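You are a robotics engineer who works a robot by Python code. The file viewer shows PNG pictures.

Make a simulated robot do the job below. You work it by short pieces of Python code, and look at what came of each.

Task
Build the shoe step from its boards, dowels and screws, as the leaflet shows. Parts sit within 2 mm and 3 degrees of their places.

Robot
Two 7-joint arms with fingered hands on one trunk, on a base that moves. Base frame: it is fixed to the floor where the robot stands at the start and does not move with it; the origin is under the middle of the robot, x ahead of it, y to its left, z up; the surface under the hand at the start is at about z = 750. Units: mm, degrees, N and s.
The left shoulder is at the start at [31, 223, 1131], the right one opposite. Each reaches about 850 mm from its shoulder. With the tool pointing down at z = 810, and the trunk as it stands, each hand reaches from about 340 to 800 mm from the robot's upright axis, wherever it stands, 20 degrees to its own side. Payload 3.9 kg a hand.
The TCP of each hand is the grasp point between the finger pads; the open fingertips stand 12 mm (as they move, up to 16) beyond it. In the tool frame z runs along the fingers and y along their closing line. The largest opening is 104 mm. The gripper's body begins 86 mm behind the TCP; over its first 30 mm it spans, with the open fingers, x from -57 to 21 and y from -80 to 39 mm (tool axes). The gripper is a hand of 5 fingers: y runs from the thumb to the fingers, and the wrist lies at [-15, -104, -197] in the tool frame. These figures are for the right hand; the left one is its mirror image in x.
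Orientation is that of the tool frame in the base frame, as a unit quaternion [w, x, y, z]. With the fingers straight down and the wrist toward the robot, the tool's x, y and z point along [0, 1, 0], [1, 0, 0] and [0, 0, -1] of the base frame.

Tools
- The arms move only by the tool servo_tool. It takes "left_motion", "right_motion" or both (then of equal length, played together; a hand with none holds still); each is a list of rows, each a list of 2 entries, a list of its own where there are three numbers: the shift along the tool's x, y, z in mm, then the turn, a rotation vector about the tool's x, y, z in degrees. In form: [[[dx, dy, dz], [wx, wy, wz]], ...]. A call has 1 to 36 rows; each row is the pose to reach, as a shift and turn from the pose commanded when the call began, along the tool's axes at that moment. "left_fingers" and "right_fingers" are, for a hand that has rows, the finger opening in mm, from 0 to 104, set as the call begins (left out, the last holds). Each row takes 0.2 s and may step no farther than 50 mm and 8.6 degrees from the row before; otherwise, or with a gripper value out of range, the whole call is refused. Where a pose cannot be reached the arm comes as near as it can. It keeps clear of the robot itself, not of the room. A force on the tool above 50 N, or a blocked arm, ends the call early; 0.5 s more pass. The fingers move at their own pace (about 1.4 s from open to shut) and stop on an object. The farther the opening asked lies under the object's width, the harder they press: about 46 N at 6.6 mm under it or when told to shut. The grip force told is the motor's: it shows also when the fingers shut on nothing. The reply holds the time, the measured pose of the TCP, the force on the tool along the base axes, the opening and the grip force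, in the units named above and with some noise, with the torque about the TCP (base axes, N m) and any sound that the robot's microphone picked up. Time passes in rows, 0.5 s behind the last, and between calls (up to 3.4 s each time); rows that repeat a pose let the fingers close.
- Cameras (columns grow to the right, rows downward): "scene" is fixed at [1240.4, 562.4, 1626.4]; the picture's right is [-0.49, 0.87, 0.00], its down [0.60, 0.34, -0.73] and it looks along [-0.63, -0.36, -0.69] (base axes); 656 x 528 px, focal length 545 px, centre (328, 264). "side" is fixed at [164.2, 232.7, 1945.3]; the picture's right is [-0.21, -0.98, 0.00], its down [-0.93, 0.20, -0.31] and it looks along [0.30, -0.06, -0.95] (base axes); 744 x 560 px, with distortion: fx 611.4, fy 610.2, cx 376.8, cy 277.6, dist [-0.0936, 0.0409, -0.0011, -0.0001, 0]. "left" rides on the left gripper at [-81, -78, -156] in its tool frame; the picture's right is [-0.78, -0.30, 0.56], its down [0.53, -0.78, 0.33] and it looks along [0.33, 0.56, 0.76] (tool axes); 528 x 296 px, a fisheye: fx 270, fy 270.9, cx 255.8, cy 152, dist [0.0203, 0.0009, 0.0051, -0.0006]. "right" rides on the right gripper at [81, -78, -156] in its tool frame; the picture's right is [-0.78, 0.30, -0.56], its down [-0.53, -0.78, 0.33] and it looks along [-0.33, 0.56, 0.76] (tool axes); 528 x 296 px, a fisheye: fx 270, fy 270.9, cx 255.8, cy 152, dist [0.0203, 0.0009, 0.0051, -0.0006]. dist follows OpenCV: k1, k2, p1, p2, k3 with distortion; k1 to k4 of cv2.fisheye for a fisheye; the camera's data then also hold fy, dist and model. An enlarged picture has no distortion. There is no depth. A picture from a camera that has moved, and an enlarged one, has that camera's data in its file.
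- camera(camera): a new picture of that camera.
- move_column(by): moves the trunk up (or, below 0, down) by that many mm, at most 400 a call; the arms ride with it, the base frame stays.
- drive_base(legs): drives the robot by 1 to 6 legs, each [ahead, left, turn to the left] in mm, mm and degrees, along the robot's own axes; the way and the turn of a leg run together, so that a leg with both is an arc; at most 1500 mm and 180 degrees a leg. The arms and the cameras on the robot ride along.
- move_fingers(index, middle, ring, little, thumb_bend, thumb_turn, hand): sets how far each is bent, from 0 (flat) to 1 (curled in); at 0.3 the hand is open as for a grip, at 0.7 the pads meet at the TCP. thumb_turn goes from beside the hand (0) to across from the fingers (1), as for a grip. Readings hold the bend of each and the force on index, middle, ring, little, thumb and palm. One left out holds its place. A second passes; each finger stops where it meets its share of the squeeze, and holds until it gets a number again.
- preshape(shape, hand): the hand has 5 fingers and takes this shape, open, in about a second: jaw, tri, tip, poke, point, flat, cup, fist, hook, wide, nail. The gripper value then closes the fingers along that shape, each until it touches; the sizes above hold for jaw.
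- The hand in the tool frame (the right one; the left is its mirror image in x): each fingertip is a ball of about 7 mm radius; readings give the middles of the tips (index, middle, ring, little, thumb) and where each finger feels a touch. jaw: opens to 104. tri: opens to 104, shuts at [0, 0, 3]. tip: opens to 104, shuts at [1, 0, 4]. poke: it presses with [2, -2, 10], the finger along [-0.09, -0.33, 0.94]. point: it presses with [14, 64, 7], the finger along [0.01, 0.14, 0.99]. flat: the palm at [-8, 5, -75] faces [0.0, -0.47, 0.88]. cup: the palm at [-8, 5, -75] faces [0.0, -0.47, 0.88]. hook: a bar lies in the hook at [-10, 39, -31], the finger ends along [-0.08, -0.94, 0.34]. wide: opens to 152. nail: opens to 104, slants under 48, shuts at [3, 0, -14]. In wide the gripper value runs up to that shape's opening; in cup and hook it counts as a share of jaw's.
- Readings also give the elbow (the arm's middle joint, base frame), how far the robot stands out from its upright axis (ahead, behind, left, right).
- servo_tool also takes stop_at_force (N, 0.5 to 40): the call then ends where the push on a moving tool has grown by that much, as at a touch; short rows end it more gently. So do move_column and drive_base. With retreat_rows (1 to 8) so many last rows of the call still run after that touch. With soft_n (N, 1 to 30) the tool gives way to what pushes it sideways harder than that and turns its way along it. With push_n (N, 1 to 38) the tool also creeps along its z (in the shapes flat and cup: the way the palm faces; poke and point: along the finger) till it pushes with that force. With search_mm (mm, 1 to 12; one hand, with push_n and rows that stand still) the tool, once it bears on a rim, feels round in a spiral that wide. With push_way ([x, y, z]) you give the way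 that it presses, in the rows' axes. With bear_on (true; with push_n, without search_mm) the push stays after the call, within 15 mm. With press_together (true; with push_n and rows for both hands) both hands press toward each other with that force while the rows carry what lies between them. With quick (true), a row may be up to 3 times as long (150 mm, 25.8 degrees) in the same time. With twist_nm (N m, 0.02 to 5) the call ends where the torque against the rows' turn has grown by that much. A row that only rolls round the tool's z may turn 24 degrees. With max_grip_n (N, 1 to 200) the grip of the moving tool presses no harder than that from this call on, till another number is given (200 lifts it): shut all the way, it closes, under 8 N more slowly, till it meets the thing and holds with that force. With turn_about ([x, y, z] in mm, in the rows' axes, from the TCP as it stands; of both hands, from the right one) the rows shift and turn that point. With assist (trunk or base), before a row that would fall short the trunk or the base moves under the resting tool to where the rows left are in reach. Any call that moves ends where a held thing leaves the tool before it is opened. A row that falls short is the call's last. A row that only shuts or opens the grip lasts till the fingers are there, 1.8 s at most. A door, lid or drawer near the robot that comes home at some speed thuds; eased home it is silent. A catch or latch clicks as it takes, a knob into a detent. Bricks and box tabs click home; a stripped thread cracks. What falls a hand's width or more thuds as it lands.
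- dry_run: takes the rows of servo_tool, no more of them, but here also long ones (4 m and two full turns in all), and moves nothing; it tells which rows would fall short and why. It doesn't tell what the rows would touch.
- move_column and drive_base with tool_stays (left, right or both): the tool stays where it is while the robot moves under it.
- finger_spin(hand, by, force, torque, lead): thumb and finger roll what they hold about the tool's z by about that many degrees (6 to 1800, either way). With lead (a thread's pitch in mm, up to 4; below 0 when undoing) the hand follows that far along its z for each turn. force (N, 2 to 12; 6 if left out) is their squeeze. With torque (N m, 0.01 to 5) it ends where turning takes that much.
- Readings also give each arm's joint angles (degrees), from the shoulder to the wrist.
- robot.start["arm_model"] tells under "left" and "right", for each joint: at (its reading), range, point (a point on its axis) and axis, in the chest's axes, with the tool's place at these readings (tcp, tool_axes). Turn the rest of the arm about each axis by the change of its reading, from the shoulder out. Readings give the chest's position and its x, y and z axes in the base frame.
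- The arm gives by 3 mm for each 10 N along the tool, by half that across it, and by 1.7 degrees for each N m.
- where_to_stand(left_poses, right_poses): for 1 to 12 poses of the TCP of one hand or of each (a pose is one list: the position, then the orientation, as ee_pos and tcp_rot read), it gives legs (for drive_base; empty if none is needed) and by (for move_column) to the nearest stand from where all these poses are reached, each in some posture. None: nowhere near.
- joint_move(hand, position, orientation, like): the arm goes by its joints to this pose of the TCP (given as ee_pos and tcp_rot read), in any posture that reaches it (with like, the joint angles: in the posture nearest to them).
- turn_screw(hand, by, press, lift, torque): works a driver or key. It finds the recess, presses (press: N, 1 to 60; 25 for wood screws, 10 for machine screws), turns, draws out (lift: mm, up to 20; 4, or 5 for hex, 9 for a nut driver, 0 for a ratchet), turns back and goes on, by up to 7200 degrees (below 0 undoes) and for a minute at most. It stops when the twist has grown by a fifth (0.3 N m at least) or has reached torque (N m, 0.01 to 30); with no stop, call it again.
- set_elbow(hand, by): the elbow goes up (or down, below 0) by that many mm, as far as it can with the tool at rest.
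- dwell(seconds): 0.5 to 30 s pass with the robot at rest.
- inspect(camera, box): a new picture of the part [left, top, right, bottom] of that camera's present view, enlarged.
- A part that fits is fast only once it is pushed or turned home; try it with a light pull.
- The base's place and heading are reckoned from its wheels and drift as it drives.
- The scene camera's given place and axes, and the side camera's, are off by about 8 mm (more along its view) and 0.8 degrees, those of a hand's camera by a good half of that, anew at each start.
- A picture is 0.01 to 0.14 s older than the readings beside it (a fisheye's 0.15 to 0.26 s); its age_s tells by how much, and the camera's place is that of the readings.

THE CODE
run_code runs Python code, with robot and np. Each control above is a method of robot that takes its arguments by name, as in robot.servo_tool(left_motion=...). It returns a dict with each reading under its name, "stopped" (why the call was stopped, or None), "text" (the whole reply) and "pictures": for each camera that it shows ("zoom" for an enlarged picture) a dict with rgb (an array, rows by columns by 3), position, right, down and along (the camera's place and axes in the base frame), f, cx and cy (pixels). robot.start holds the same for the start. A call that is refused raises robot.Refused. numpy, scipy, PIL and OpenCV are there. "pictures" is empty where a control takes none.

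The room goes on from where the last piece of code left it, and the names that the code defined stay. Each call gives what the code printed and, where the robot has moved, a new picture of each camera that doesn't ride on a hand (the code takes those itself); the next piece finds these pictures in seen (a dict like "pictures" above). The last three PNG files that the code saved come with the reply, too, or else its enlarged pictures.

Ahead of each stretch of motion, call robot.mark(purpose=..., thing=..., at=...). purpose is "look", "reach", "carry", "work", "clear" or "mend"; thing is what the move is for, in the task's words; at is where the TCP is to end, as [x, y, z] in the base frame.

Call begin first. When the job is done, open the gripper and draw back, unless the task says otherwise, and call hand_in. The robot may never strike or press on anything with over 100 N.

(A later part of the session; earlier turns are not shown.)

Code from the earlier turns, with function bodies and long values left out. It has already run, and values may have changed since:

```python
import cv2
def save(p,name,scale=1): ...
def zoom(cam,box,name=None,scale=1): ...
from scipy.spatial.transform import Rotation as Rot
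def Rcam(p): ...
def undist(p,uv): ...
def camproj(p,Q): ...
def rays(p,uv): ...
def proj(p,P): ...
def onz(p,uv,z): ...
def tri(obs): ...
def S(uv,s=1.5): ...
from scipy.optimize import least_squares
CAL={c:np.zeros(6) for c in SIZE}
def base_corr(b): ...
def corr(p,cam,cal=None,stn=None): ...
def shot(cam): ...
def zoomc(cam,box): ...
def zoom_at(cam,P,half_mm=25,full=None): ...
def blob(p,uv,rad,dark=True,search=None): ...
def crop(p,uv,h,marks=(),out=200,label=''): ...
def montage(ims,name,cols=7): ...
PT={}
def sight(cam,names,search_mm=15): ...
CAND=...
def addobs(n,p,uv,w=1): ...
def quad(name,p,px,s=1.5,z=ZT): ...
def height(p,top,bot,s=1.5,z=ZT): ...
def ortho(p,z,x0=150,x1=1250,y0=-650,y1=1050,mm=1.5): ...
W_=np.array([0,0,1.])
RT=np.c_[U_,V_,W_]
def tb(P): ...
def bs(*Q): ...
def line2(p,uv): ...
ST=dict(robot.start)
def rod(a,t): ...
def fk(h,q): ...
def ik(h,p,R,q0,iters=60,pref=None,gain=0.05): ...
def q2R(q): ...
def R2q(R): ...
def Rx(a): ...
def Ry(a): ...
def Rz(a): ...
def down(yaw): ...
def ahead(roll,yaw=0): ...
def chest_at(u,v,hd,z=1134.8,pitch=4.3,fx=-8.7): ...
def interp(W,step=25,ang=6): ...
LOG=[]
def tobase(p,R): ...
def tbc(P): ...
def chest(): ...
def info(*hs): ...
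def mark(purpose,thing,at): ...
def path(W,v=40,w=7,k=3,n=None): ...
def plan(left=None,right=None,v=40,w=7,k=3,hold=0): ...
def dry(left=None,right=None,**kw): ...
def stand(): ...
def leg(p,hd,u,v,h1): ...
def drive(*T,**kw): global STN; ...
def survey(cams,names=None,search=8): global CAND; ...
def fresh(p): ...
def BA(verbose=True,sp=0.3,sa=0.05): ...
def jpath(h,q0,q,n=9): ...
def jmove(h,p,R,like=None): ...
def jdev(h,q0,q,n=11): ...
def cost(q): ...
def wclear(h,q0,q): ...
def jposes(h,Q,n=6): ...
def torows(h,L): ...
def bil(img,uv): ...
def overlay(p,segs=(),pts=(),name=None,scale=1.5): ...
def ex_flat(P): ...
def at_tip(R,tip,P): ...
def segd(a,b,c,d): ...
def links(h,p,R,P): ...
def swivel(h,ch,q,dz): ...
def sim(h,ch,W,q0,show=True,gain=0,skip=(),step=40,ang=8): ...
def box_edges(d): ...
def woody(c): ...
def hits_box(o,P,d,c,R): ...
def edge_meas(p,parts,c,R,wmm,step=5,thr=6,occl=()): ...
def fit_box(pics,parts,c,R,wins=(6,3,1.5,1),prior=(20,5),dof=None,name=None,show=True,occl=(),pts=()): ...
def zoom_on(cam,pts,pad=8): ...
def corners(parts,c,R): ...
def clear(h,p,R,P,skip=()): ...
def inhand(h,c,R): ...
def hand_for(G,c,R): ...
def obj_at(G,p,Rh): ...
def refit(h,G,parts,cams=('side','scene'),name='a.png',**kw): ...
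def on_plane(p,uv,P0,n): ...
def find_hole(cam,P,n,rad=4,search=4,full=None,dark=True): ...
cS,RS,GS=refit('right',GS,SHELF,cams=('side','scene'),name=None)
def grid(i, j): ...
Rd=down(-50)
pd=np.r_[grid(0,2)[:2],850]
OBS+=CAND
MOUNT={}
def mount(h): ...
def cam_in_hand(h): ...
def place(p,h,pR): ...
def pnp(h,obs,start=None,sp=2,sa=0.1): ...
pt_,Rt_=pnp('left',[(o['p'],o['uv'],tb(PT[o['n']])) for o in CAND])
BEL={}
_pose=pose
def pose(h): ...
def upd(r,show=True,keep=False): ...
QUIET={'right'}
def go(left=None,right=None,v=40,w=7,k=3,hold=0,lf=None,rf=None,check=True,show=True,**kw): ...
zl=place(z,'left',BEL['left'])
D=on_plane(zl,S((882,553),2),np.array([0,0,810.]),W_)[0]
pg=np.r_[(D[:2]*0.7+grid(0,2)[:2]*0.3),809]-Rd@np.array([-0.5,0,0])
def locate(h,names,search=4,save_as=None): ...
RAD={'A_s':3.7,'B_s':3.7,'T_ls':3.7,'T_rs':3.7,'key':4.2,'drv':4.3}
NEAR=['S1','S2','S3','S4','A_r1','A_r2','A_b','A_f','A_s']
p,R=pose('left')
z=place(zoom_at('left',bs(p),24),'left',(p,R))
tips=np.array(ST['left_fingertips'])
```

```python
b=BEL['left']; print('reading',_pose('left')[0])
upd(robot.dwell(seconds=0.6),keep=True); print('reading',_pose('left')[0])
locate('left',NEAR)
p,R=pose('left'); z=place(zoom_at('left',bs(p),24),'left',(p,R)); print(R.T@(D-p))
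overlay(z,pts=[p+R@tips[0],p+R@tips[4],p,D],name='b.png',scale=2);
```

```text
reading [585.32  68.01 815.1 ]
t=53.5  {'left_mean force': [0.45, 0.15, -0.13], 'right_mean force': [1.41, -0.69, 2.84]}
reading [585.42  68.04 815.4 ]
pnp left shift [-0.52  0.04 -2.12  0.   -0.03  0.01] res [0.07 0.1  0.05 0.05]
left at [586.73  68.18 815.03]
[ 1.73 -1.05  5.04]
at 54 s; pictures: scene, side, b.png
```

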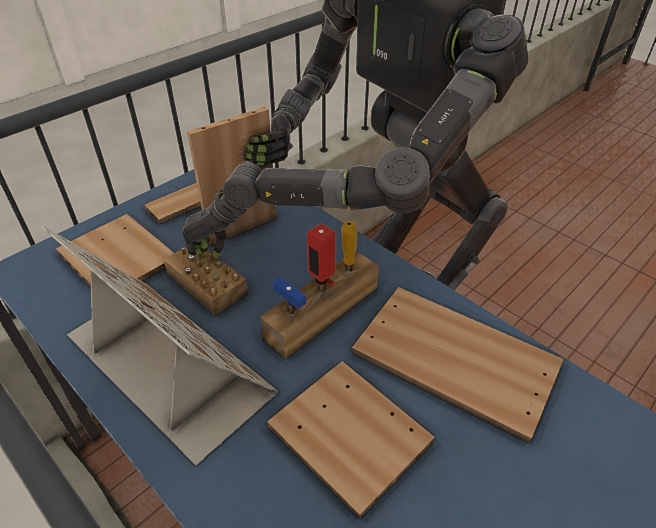

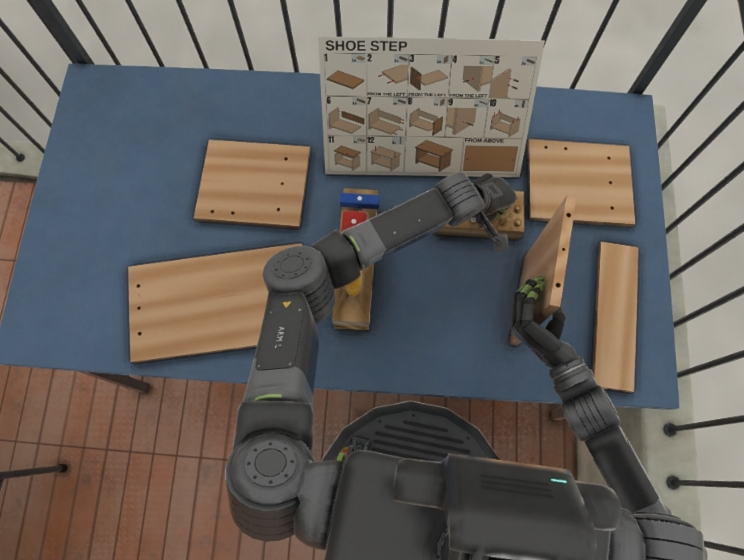

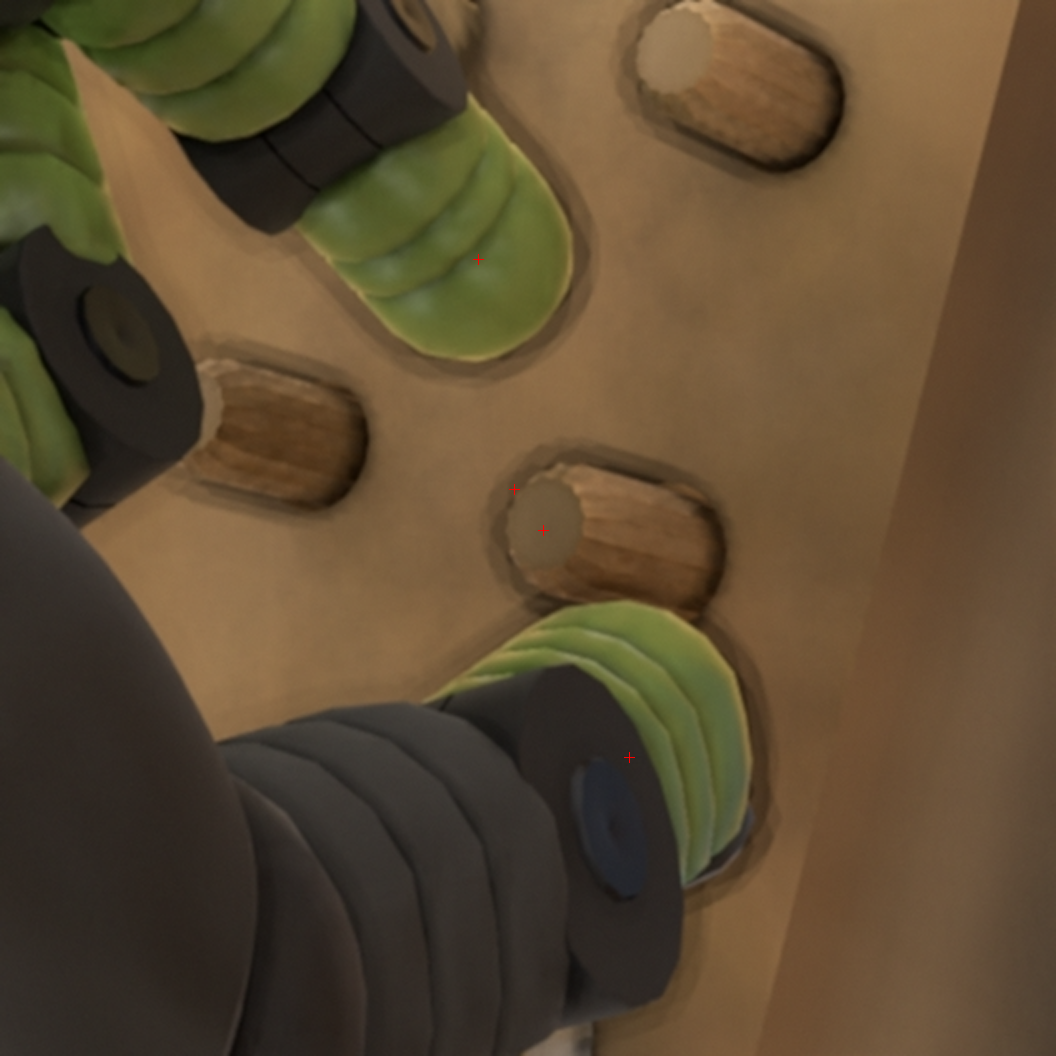

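```python
def go(left=None,right=None,v=40,w=7,k=3,hold=0,lf=None,rf=None,check=True,show=True,**kw):
    L=plan(left,right,v,w,k,hold); a={h+'_motion':torows(h,l) for h,l in L.items()}
    if check:
        r=robot.dry_run(**a)
        if 'every row is in reach' not in r['text']: raise RuntimeError(r['text'])
    if lf is not None: a['left_fingers']=lf
    if rf is not None: a['right_fingers']=rf
    old={h:(pose(h),_pose(h)) for h in L}
    r=upd(robot.servo_tool(**a,**kw),show,keep=True)
    for h,l in L.items():
        (pb,Rb),(pm,Rm)=old[h]; pn,Rn=_pose(h)
        if r['stopped'] or 'push_n' in kw or 'soft_n' in kw: BEL[h]=(pb+pn-pm,Rn@Rm.T@Rb)
        else: BEL[h]=l[-1]
    if show: info(*L)
    return r
def info(*hs):
    for h in hs or('left','right'):
        p,R=pose(h); pm,Rm=_pose(h); print(h,'p',p.round(1),'read-p',(pm-p).round(1),'dR',np.degrees(Rot.from_matrix(Rm@R.T).as_rotvec()).round(1),'F',tb(ST[h+'_wrist_force']).round(1),'M',tb(ST[h+'_moment']).round(2),'gap',ST[h+'_finger_gap'],'grip',ST[h+'_grasp_force'],'ff',ST[h+'_finger forces'],'q',np.round(ST[h+'_joint angles']).astype(int).tolist(),'elb',tbc(ST[h+'_elbow']).round(0))
go(left=[(pg,Rd)],v=4,k=1,hold=1)
go(left=[(pg+[0,0,0.01],Rd)],k=1,hold=2,lf=0,max_grip_n=25); print(ST['left_fingertips'])
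p,R=pose('left'); z=place(zoom_at('left',bs(p),24),'left',(p,R)); tips=np.array(ST['left_fingertips'])
overlay(z,pts=[p+R@tips[0],p+R@tips[4],p,D],name='b.png',scale=2);
```

```text
t=54.3  
left p [587.7  70.3 809. ] read-p [ 0.7 -0.6 -1. ] dR [ 0.   0.  -0.4] F [-0.  -0.3  0.3] M [ 0.02 -0.02  0.01] gap 16.4 grip 0.0 ff [0.1, 0.0, 0.0, 0.0, 0.0, 0.0] q [61, 13, -74, 63, 56, -47, 7] elb [ 351.  396. 1053.]
t=56.1  {'left_mean force': [0.6, 0.22, 0.05], 'right_mean force': [1.35, -0.41, 2.95]}
left p [587.7  70.3 809. ] read-p [ 0.7 -0.6 -0.9] dR [-0.  -0.  -0.4] F [ 0.1  0.3 -0.3] M [-0.01 -0.02  0.03] gap 0.4 grip 24.9 ff [0.0, 0.1, 0.1, 0.1, 0.0, 0.0] q [61, 13, -74, 63, 56, -47, 7] elb [ 351.  396. 1053.]
[[-4.1, -10.1, -2.8], [9.1, -3.1, -50.4], [25.2, -7.1, -59.0], [36.2, -8.5, -65.8], [6.3, 6.7, -3.0]]
at 56 s; pictures: scene, side, b.png
```

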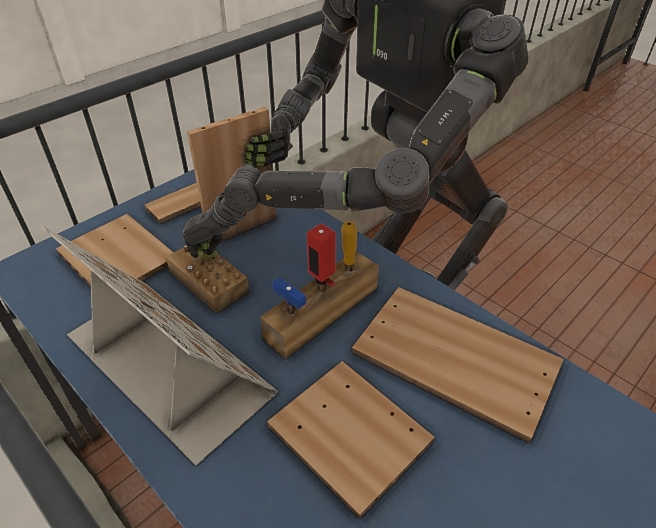

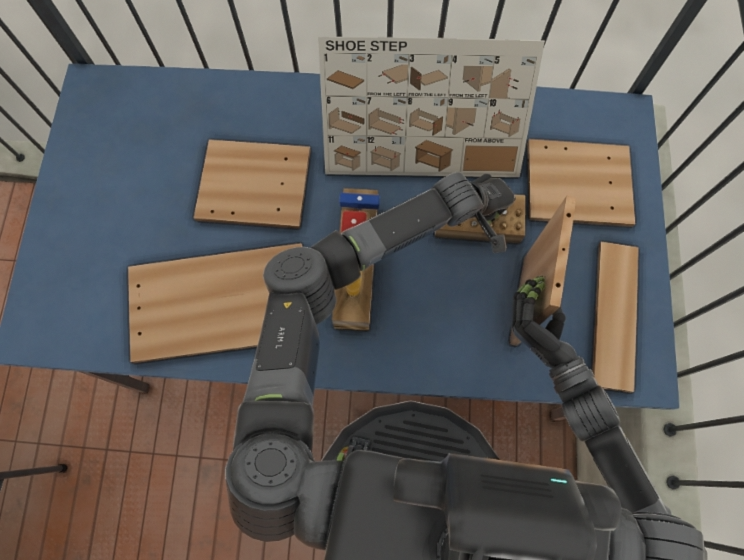

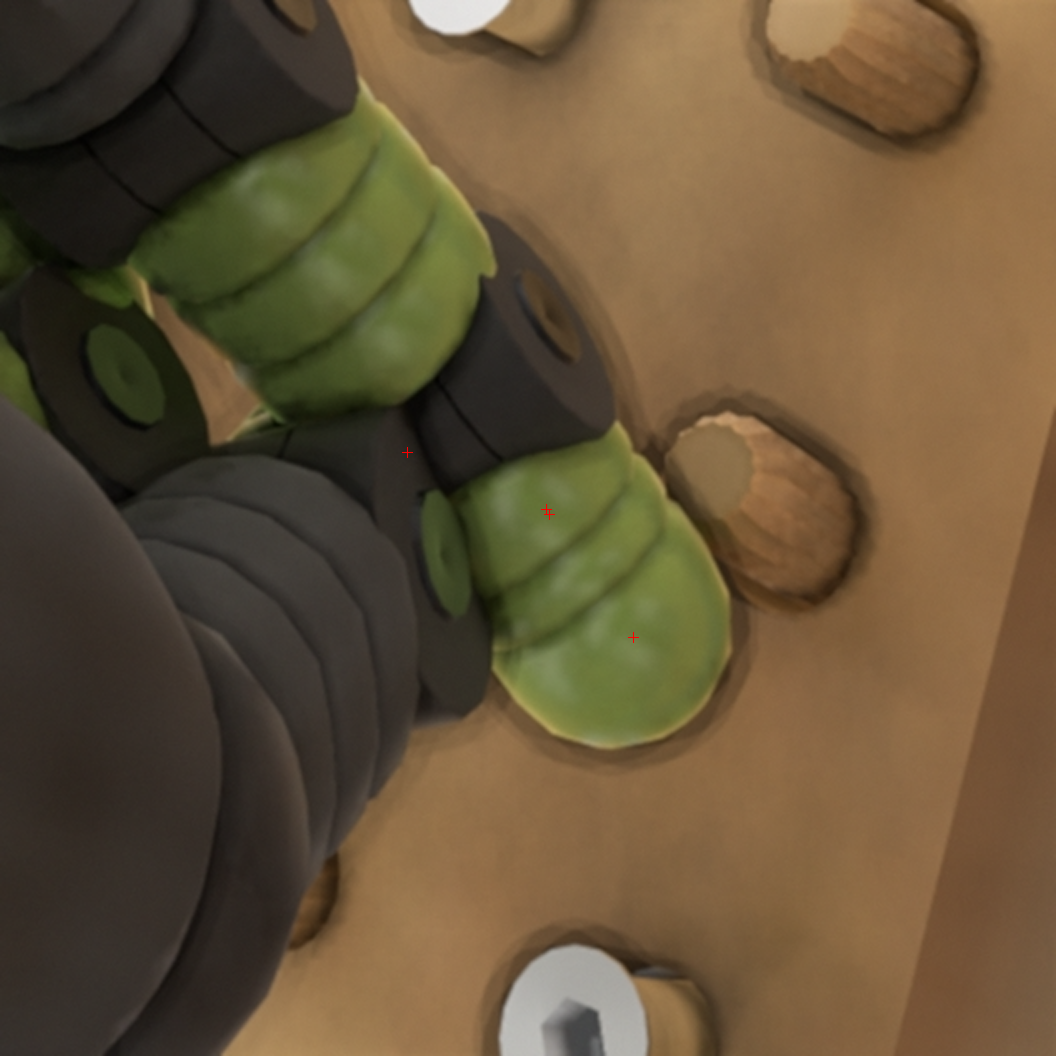

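```python
p,R=pose('left')
mark('mend','dowel',p+[0,0,22])
go(left=[(p+[0,0,22],R)],v=11,k=1)
go(left=[(p+[0,0,22.01],R)],k=1,hold=2,lf=18); print(ST['left_fingertips'])
# the screws have moved with the block: keep the old sightings under old names
for o in OBS:
    if o['n'] in('S1','S2','S3','S4'): o['n']='o'+o['n']
for n in('S1','S2','S3','S4'): PT['o'+n]=PT[n].copy()
zb=zoomc('scene',[155,232,255,322]); save(zb,'a.png',1.5)
zb2=zoomc('side',[425,170,535,250]); save(zb2,'b.png',1.5)
save(shot('left'),'c.png',2)
```

```text
t=57.4  
left p [587.7  70.3 831. ] read-p [ 1.3 -0.3 -0.5] dR [-0.  -0.  -0.4] F [-0.7 -1.   0.1] M [-0.01  0.02  0.01] gap 0.5 grip 24.8 ff [0.0, 0.0, 0.0, 0.1, 0.0, 0.0] q [62, 14, -74, 65, 56, -49, 8] elb [ 352.  403. 1059.]
t=59.2  {'left_mean force': [-0.11, 0.0, 0.25], 'right_mean force': [1.31, -0.15, 2.87]}
left p [587.7  70.3 831. ] read-p [ 1.3 -0.2 -0.6] dR [-0.  -0.  -0.4] F [-0.2  0.1 -0.2] M [-0.03 -0.01 -0.02] gap 15.3 grip 0.0 ff [0.0, 0.0, 0.0, 0.1, 0.0, 0.0] q [62, 14, -73, 65, 56, -49, 8] elb [ 352.  403. 1059.]
[[0.2, 16.1, 4.8], [9.3, -4.6, -46.8], [24.8, -7.6, -55.7], [36.3, -8.1, -60.9], [-0.7, -17.1, 3.5]]
at 59 s; pictures: scene, side, a.png, b.png, c.png
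```

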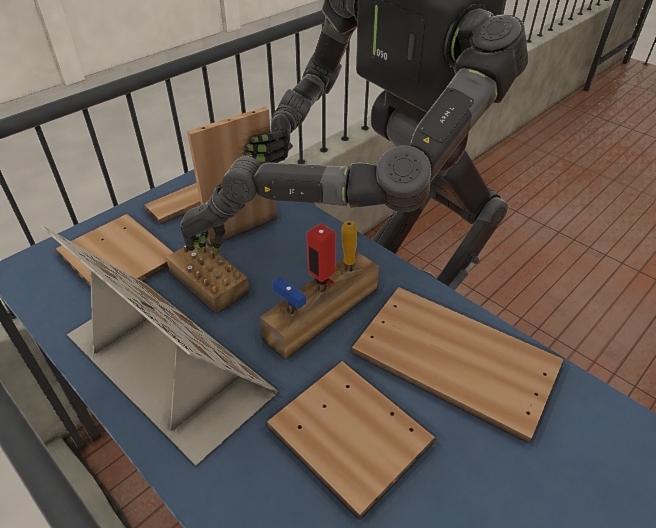

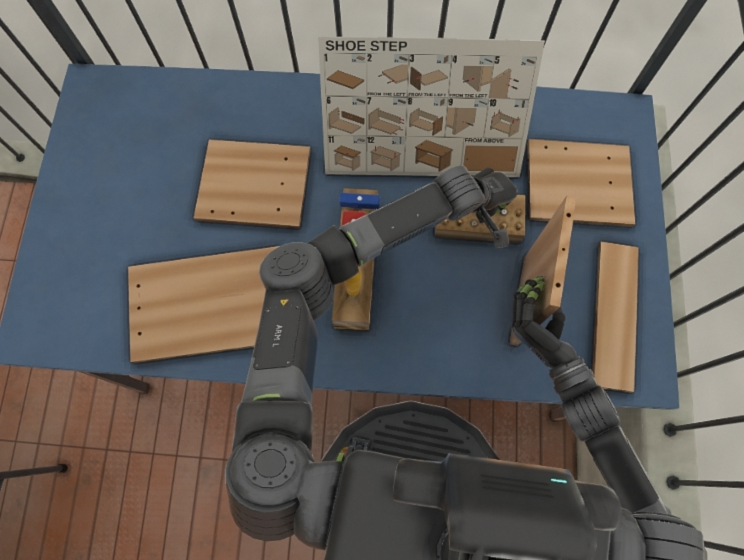

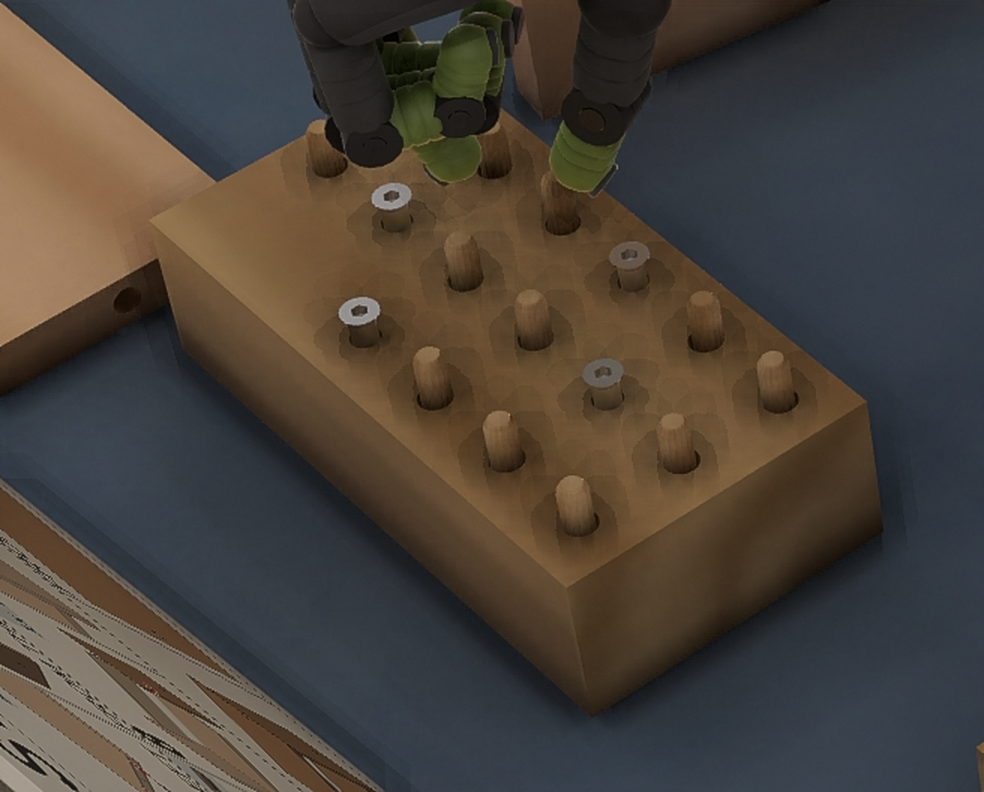

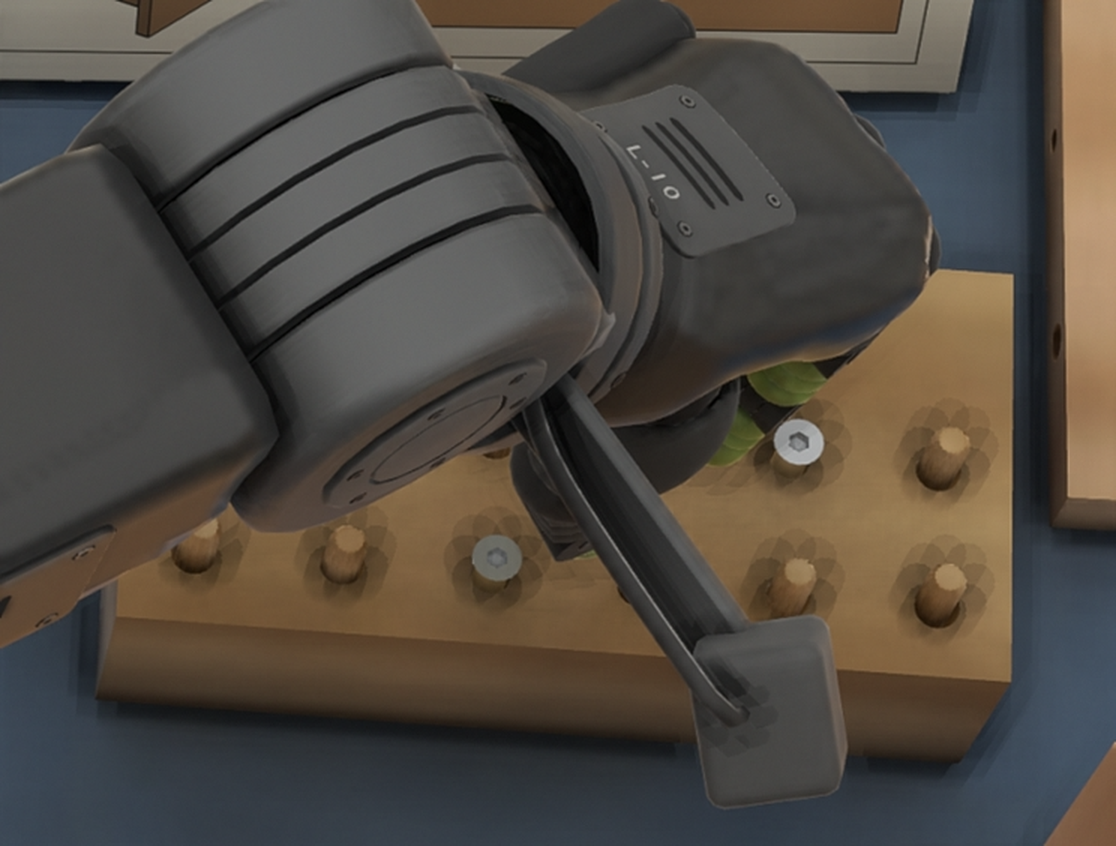

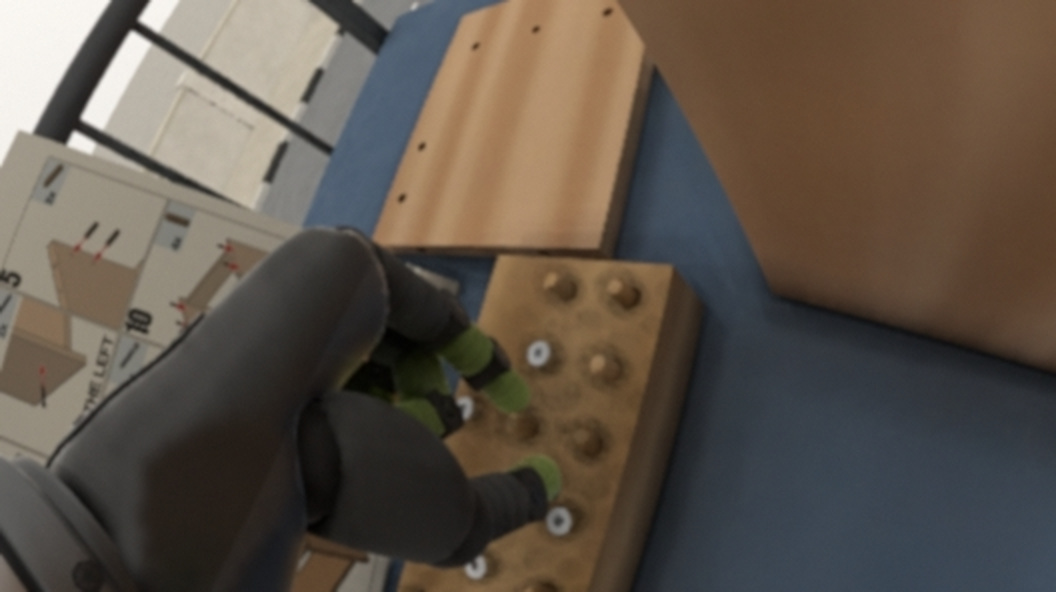

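```python
for n,u in zip(['S1','S2','S3','S4'],[(629,254),(603,373),(391,195),(359,311)]):
    b=blob(zb,S(u),12,False,8); PT[n]=onz(zb,[b[0]],805.1)[0]; print(n,tb(PT[n]),tb(PT[n]-PT['o'+n]))
print(tb(onz(zb2,S([(497,558),(798,441)]),805.1)))
locate('left',NEAR,save_as='a.png')
def dowel_top(h,P,z=810.,name=None):
    p=place(zoom_at(h,bs(P),20,place(shot(h),h,pose(h))),h,pose(h)); uv=proj(p,bs(P))[0]; k=p['f']/((bs(P)-p['position'])@Rcam(p))[2]
    # fit the small end face: a disc of 2.8 mm radius at this height
    img=cv2.GaussianBlur(p['rgb'].astype(np.float32),(0,0),1.0); th=np.linspace(0,2*np.pi,40,endpoint=False); ring=np.c_[np.cos(th),np.sin(th),0*th]
    def score(c):
        a_=bil(img,proj(p,bs(np.r_[c,z]+2.45*ring))); b_=bil(img,proj(p,bs(np.r_[c,z]+3.15*ring))); m=bil(img,proj(p,bs(np.r_[c,z]+1.2*ring))).mean(0)
        return np.mean(np.minimum(np.linalg.norm(b_-m,axis=1),25))-2*np.mean(np.minimum(np.linalg.norm(a_-m,axis=1),25))
    best=max(((score(P[:2]+[dx,dy]),dx,dy) for dx in np.arange(-2.4,2.5,0.3) for dy in np.arange(-2.4,2.5,0.3))); c=P[:2]+best[1:]
    best=max(((score(c+[dx,dy]),dx,dy) for dx in np.arange(-.3,.31,0.1) for dy in np.arange(-.3,.31,0.1))); D=np.r_[c+best[1:],z]
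    if name: save(crop(p,proj(p,bs(D))[0],14*k,[(q,(255,0,0)) for q in proj(p,bs(D+2.8*ring[::5]))]+[(uv,(0,255,0))],500),name)
    print('dowel top',D.round(2),'off grid',(D-P)[:2].round(2),'score %.1f'%best[0]); return D
D=dowel_top('left',np.r_[grid(0,2)[:2],810],name='b.png')
```

```text
S1 [580.49  97.61 805.1 ] [-6.87 -2.07 -0.03]
S2 [610.81 127.07 805.1 ] [-6.54 -2.51  0.01]
S3 [609.59  37.2  805.1 ] [-7.61 -2.49  0.  ]
S4 [640.01  66.68 805.1 ] [-7.25 -2.94 -0.01]
[[580.21  97.5  805.1 ]
 [609.57  37.32 805.1 ]]
pnp left shift [ 1.69 -0.34  0.45  0.08 -0.08 -0.28] res [0.01 0.03 0.07 0.12 0.03 0.06 0.08]
left at [589.42  69.96 831.47]
dowel top [578.65  65.15 810.  ] off grid [-1.4 -2.5] score 8.0
at 59 s; pictures: a.png, b.png
```

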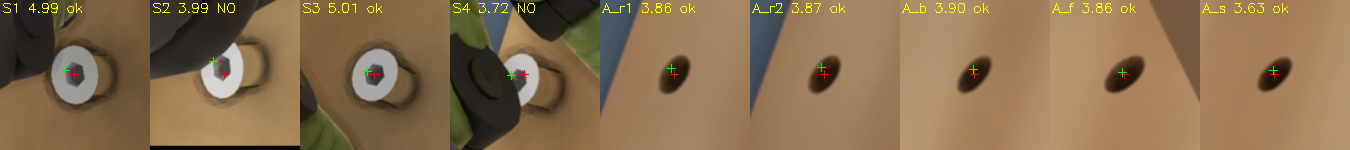

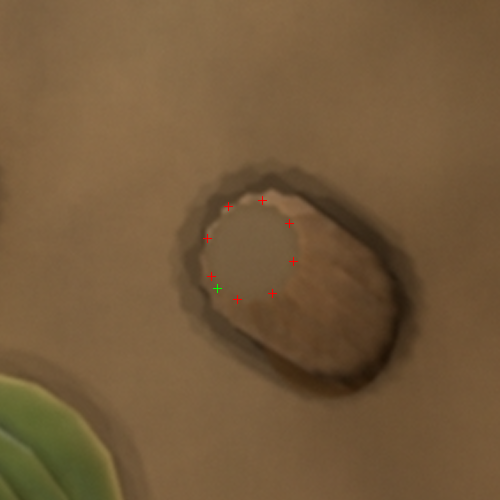

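```python
G0=np.r_[grid(0,2)[:2],810]; Dm=D+(G0-D)*0.15
pg=np.r_[Dm[:2],809]-Rd@np.array([-0.3,0,0])
mark('reach','dowel',pg)
go(left=[(pg+[0,0,10],Rd),(pg,Rd)],v=6,k=2,hold=3)
locate('left',NEAR,save_as='a.png')
D=dowel_top('left',D,name='b.png'); p,R=pose('left'); print(R.T@(D-p))
zsd=zoom_at('scene',bs(D),20); overlay(zsd,pts=[D,G0,p+R@np.array(ST['left_fingertips'][4])],name='c.png');
```

```text
t=61.5  {'left_mean force': [0.12, 0.16, 0.84], 'left_touch': [None, None, None, None, [-4.0, -19.8, 11.5]], 'right_mean force': [1.39, -0.08, 2.94]}
left p [579.1  65.7 809. ] read-p [ 1.3 -0.8 -1.5] dR [-0.3  0.4 -0.3] F [-0.3 -0.3  0.4] M [0.07 0.02 0.02] gap 19.6 grip 0.1 ff [0.0, 0.1, 0.0, 0.1, 0.8, 0.0] q [60, 13, -74, 64, 54, -47, 9] elb [ 344.  398. 1043.]
pnp left shift [-0.58 -1.56  0.08 -0.18  0.08  0.01] res [0.1  0.05 0.1  0.12]
left at [578.51  64.16 809.08]
dowel top [579.45  66.55 810.  ] off grid [0.8 1.4] score 7.8
[ 2.25 -1.22 -0.93]
at 65 s; pictures: scene, side, a.png, b.png, c.png
```

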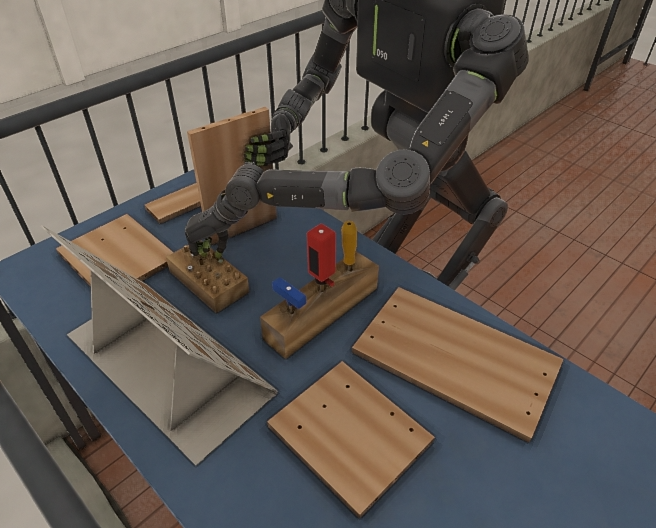

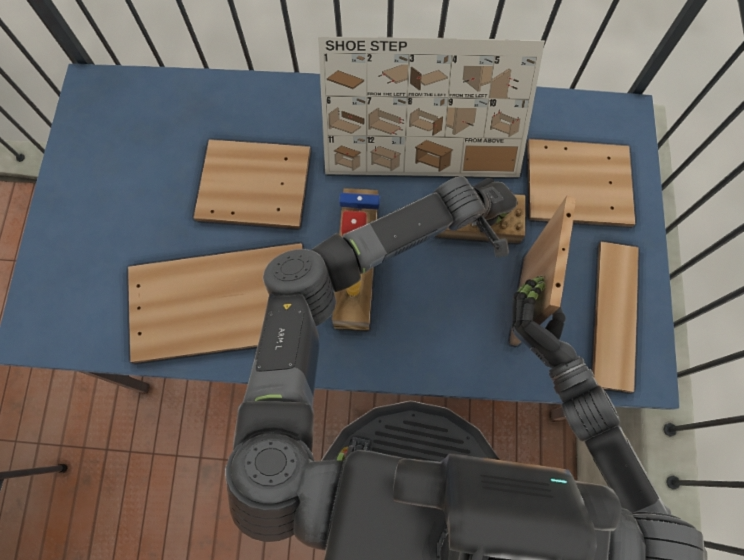

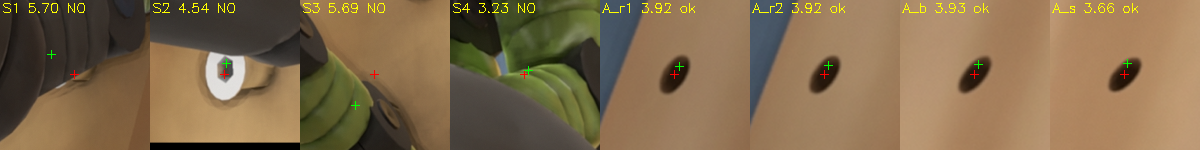

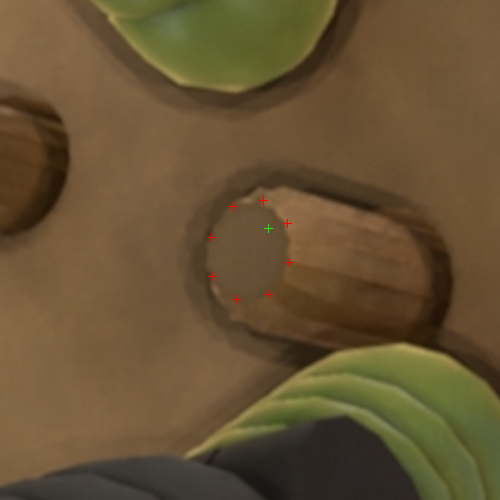

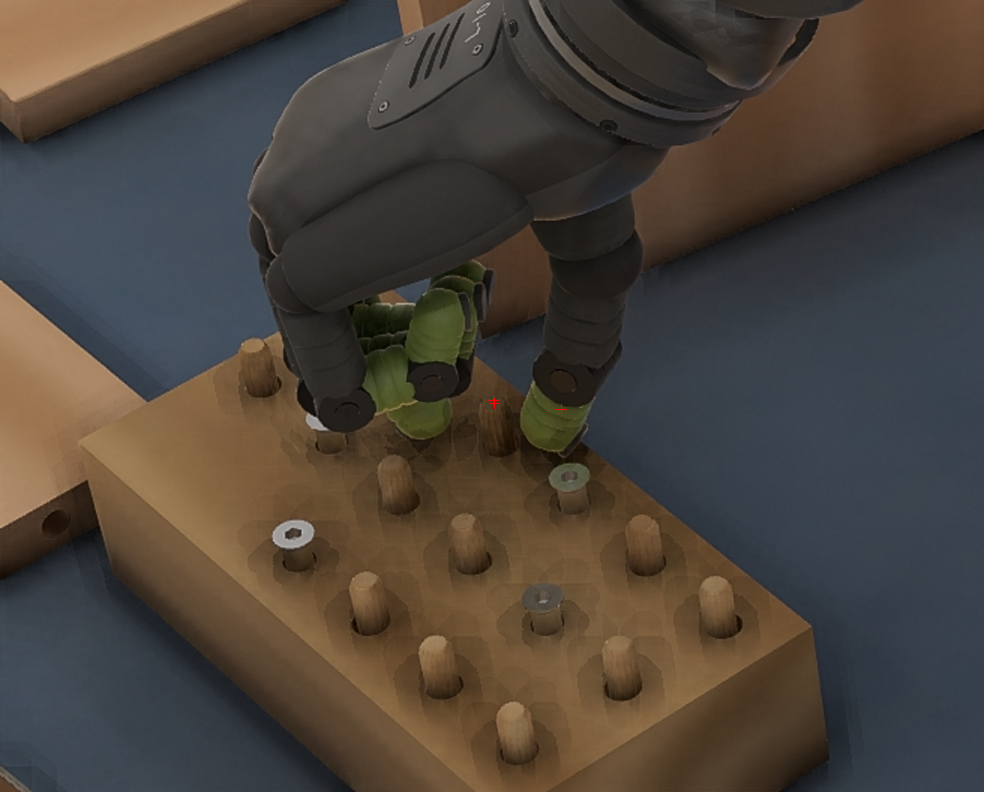

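```python
def pnp(h,obs,start=None,sp=(1.2,1.2,0.5),sa=0.08):
    p0,R0=start or _pose(h)
    def f(x):
        pR=(p0+x[:3],Rot.from_rotvec(np.radians(x[3:])).as_matrix()@R0); r=[]
        for pic,uv,X in obs:
            q=place(pic,h,pR); r.append(np.cross(X-tb(q['position']),tb(rays(q,uv)[0]))/0.12)
        return np.r_[np.concatenate(r),x[:3]/np.array(sp),x[3:]/sa]
    s=least_squares(f,np.zeros(6),loss='soft_l1',f_scale=2); x=s.x; print('pnp',h,'off the reading',x.round(2),'res',(np.linalg.norm(s.fun[:-6].reshape(-1,3),axis=1)*0.12).round(2))
    return p0+x[:3],Rot.from_rotvec(np.radians(x[3:])).as_matrix()@R0
locate('left',NEAR); D=dowel_top('left',D); p,R=pose('left'); print(R.T@(D-p),grid(0,2))
zsd=zoom_at('scene',bs(D),20)
save(crop(zsd,proj(zsd,bs(D))[0],40,[(proj(zsd,bs(D))[0],(255,0,0)),(proj(zsd,bs(G0))[0],(0,255,0))],500),'a.png')
```

```text
pnp left off the reading [-0.08  0.29  0.98 -0.05 -0.07 -0.02] res [0.06 0.12 0.03 0.05]
left at [580.29  65.23 808.48]
dowel top [580.05  67.95 810.  ] off grid [0.6 1.4] score 9.1
[ 1.54 -2.24 -1.54] [580.05  67.65 805.1 ]
at 71 s; pictures: a.png
```

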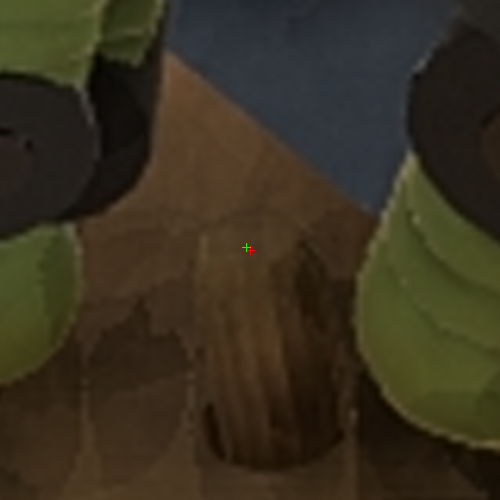

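```python
pg=np.r_[D[:2],809.3]-Rd@np.array([-0.3,0,0])
go(left=[(pg,Rd)],v=3,k=1,hold=2)
locate('left',NEAR); D=dowel_top('left',D); p,R=pose('left'); e=R.T@(D-p); print(e)
if abs(e[0]+0.3)<0.8 and abs(e[1])<1.5:
    go(left=[(p+[0,0,0.01],R)],k=1,hold=2,lf=0,max_grip_n=6); print(ST['left_fingertips'])
p,R=pose('left'); z=place(zoom_at('left',bs(p),24),'left',(p,R)); tips=np.array(ST['left_fingertips'])
overlay(z,pts=[p+R@tips[0],p+R@tips[4],p,D],name='b.png',scale=2);
```

```text
t=72.2  {'left_mean force': [0.05, 0.12, -0.25], 'right_mean force': [1.18, -0.38, 2.6]}
left p [580.3  68.1 809.3] read-p [-1.7  0.6 -0.2] dR [-0.1  0.1  0.1] F [-0.5  0.5  0.4] M [ 0.   -0.01 -0.03] gap 16.4 grip 0.1 ff [0.1, 0.0, 0.0, 0.1, 0.0, 0.1] q [60, 13, -74, 66, 53, -48, 10] elb [ 347.  403. 1046.]
pnp left off the reading [ 0.53 -0.23  0.59  0.05 -0.09 -0.03] res [0.1  0.04 0.08 0.1 ]
left at [579.11  68.46 809.69]
dowel top [580.05  67.35 810.  ] off grid [ 0.  -0.6] score 8.8
[ 0.01  1.46 -0.31]
t=73.9  {'left_mean force': [0.08, -0.24, 0.37], 'left_touch': [[-0.2, 3.1, 4.3], None, None, None, [-1.4, -4.7, 2.9]], 'right_mean force': [1.39, -0.08, 2.73]}
left p [579.1  68.5 809.7] read-p [-0.3  0.2 -0.5] dR [-0.   0.1  0. ] F [0.7 0.4 0.2] M [ 0.01  0.04 -0.01] gap 1.7 grip 6.4 ff [6.7, 0.1, 0.0, 0.0, 6.2, 0.1] q [60, 13, -74, 66, 53, -48, 10] elb [ 347.  403. 1046.]
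[[-1.2, 8.0, 4.7], [8.4, -3.3, -55.0], [24.1, -6.7, -63.2], [35.1, -7.1, -67.9], [0.4, -9.8, 3.0]]
at 74 s; pictures: scene, side, b.png
```

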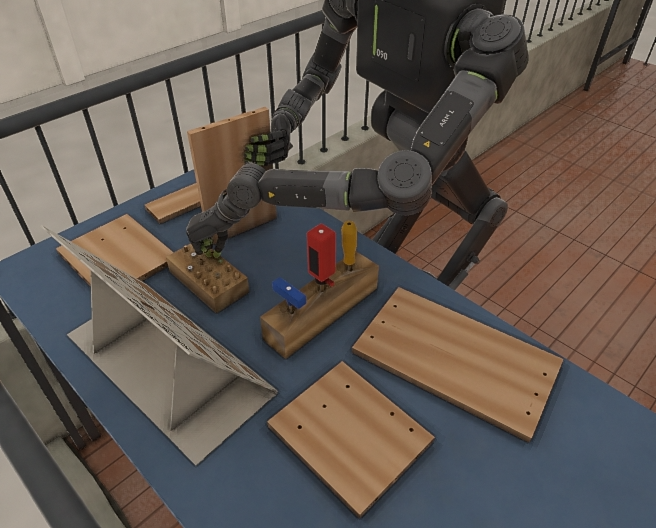

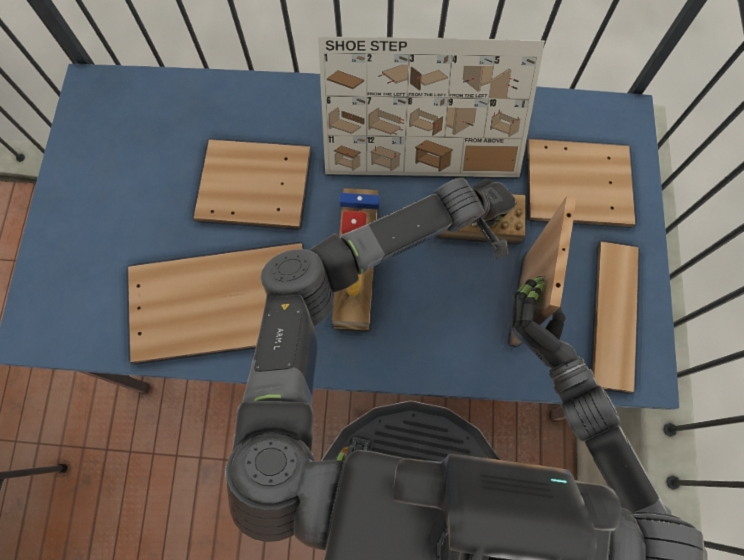

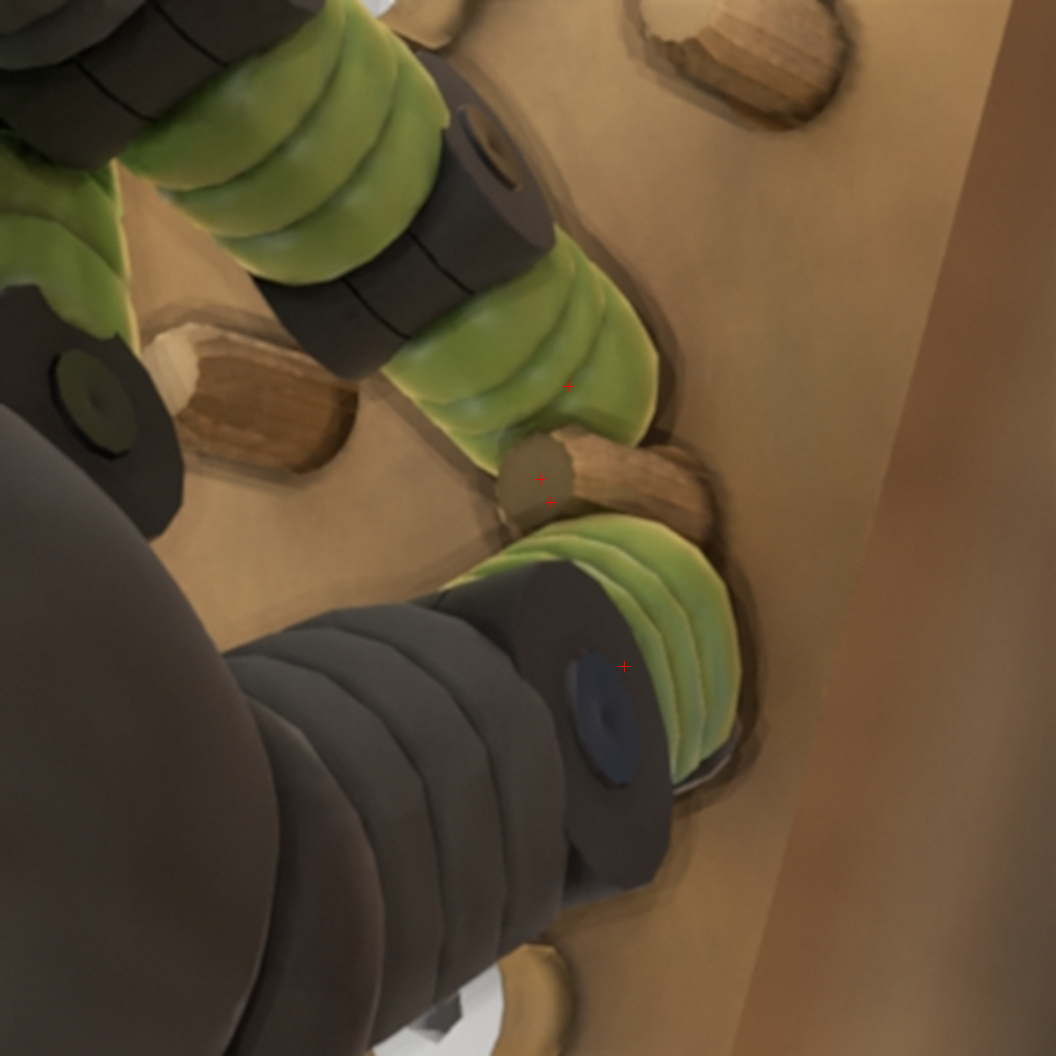

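```python
p,R=pose('left')
HS=[cS+RS@np.array([x,-151.5,0]) for x in(59.85,-59.85)]; print(HS)
mark('carry','dowel',HS[0]+[0,0,30])
go(left=[(p+[0,0,36],R)],v=7,k=2,hold=2)
p,R=pose('left'); z=place(zoom_at('left',bs(p+[0,0,-14]),24),'left',(p,R))
overlay(z,pts=[p,p+[0,0,-30]],name='b.png',scale=1.6)
zsd=zoom_at('scene',bs(p+[0,0,-14]),20); save(crop(zsd,proj(zsd,bs(p+[0,0,-14]))[0],110,[(q,(255,0,0)) for q in proj(zsd,bs([p,p+[0,0,-30]]))],700),'a.png')
```

```text
[array([ 498.54,  -16.43, 1053.71]), array([ 380.61,    4.03, 1053.7 ])]
t=76.4  {'left_mean force': [-0.4, 0.46, 0.33], 'left_touch': [[-0.6, 3.7, 3.6], None, None, None, [-1.4, -3.6, 3.2]], 'right_mean force': [1.3, 0.14, 2.61]}
left p [579.1  68.5 845.7] read-p [-0.9  0.3 -1.7] dR [-0.   0.1  0. ] F [-0.4 -0.3 -0.3] M [-0.01 -0.    0.02] gap 1.2 grip 6.0 ff [6.4, 0.1, 0.0, 0.1, 6.4, 0.0] q [63, 15, -74, 70, 54, -52, 12] elb [ 355.  408. 1062.]
at 76 s; pictures: scene, side, b.png, a.png
```

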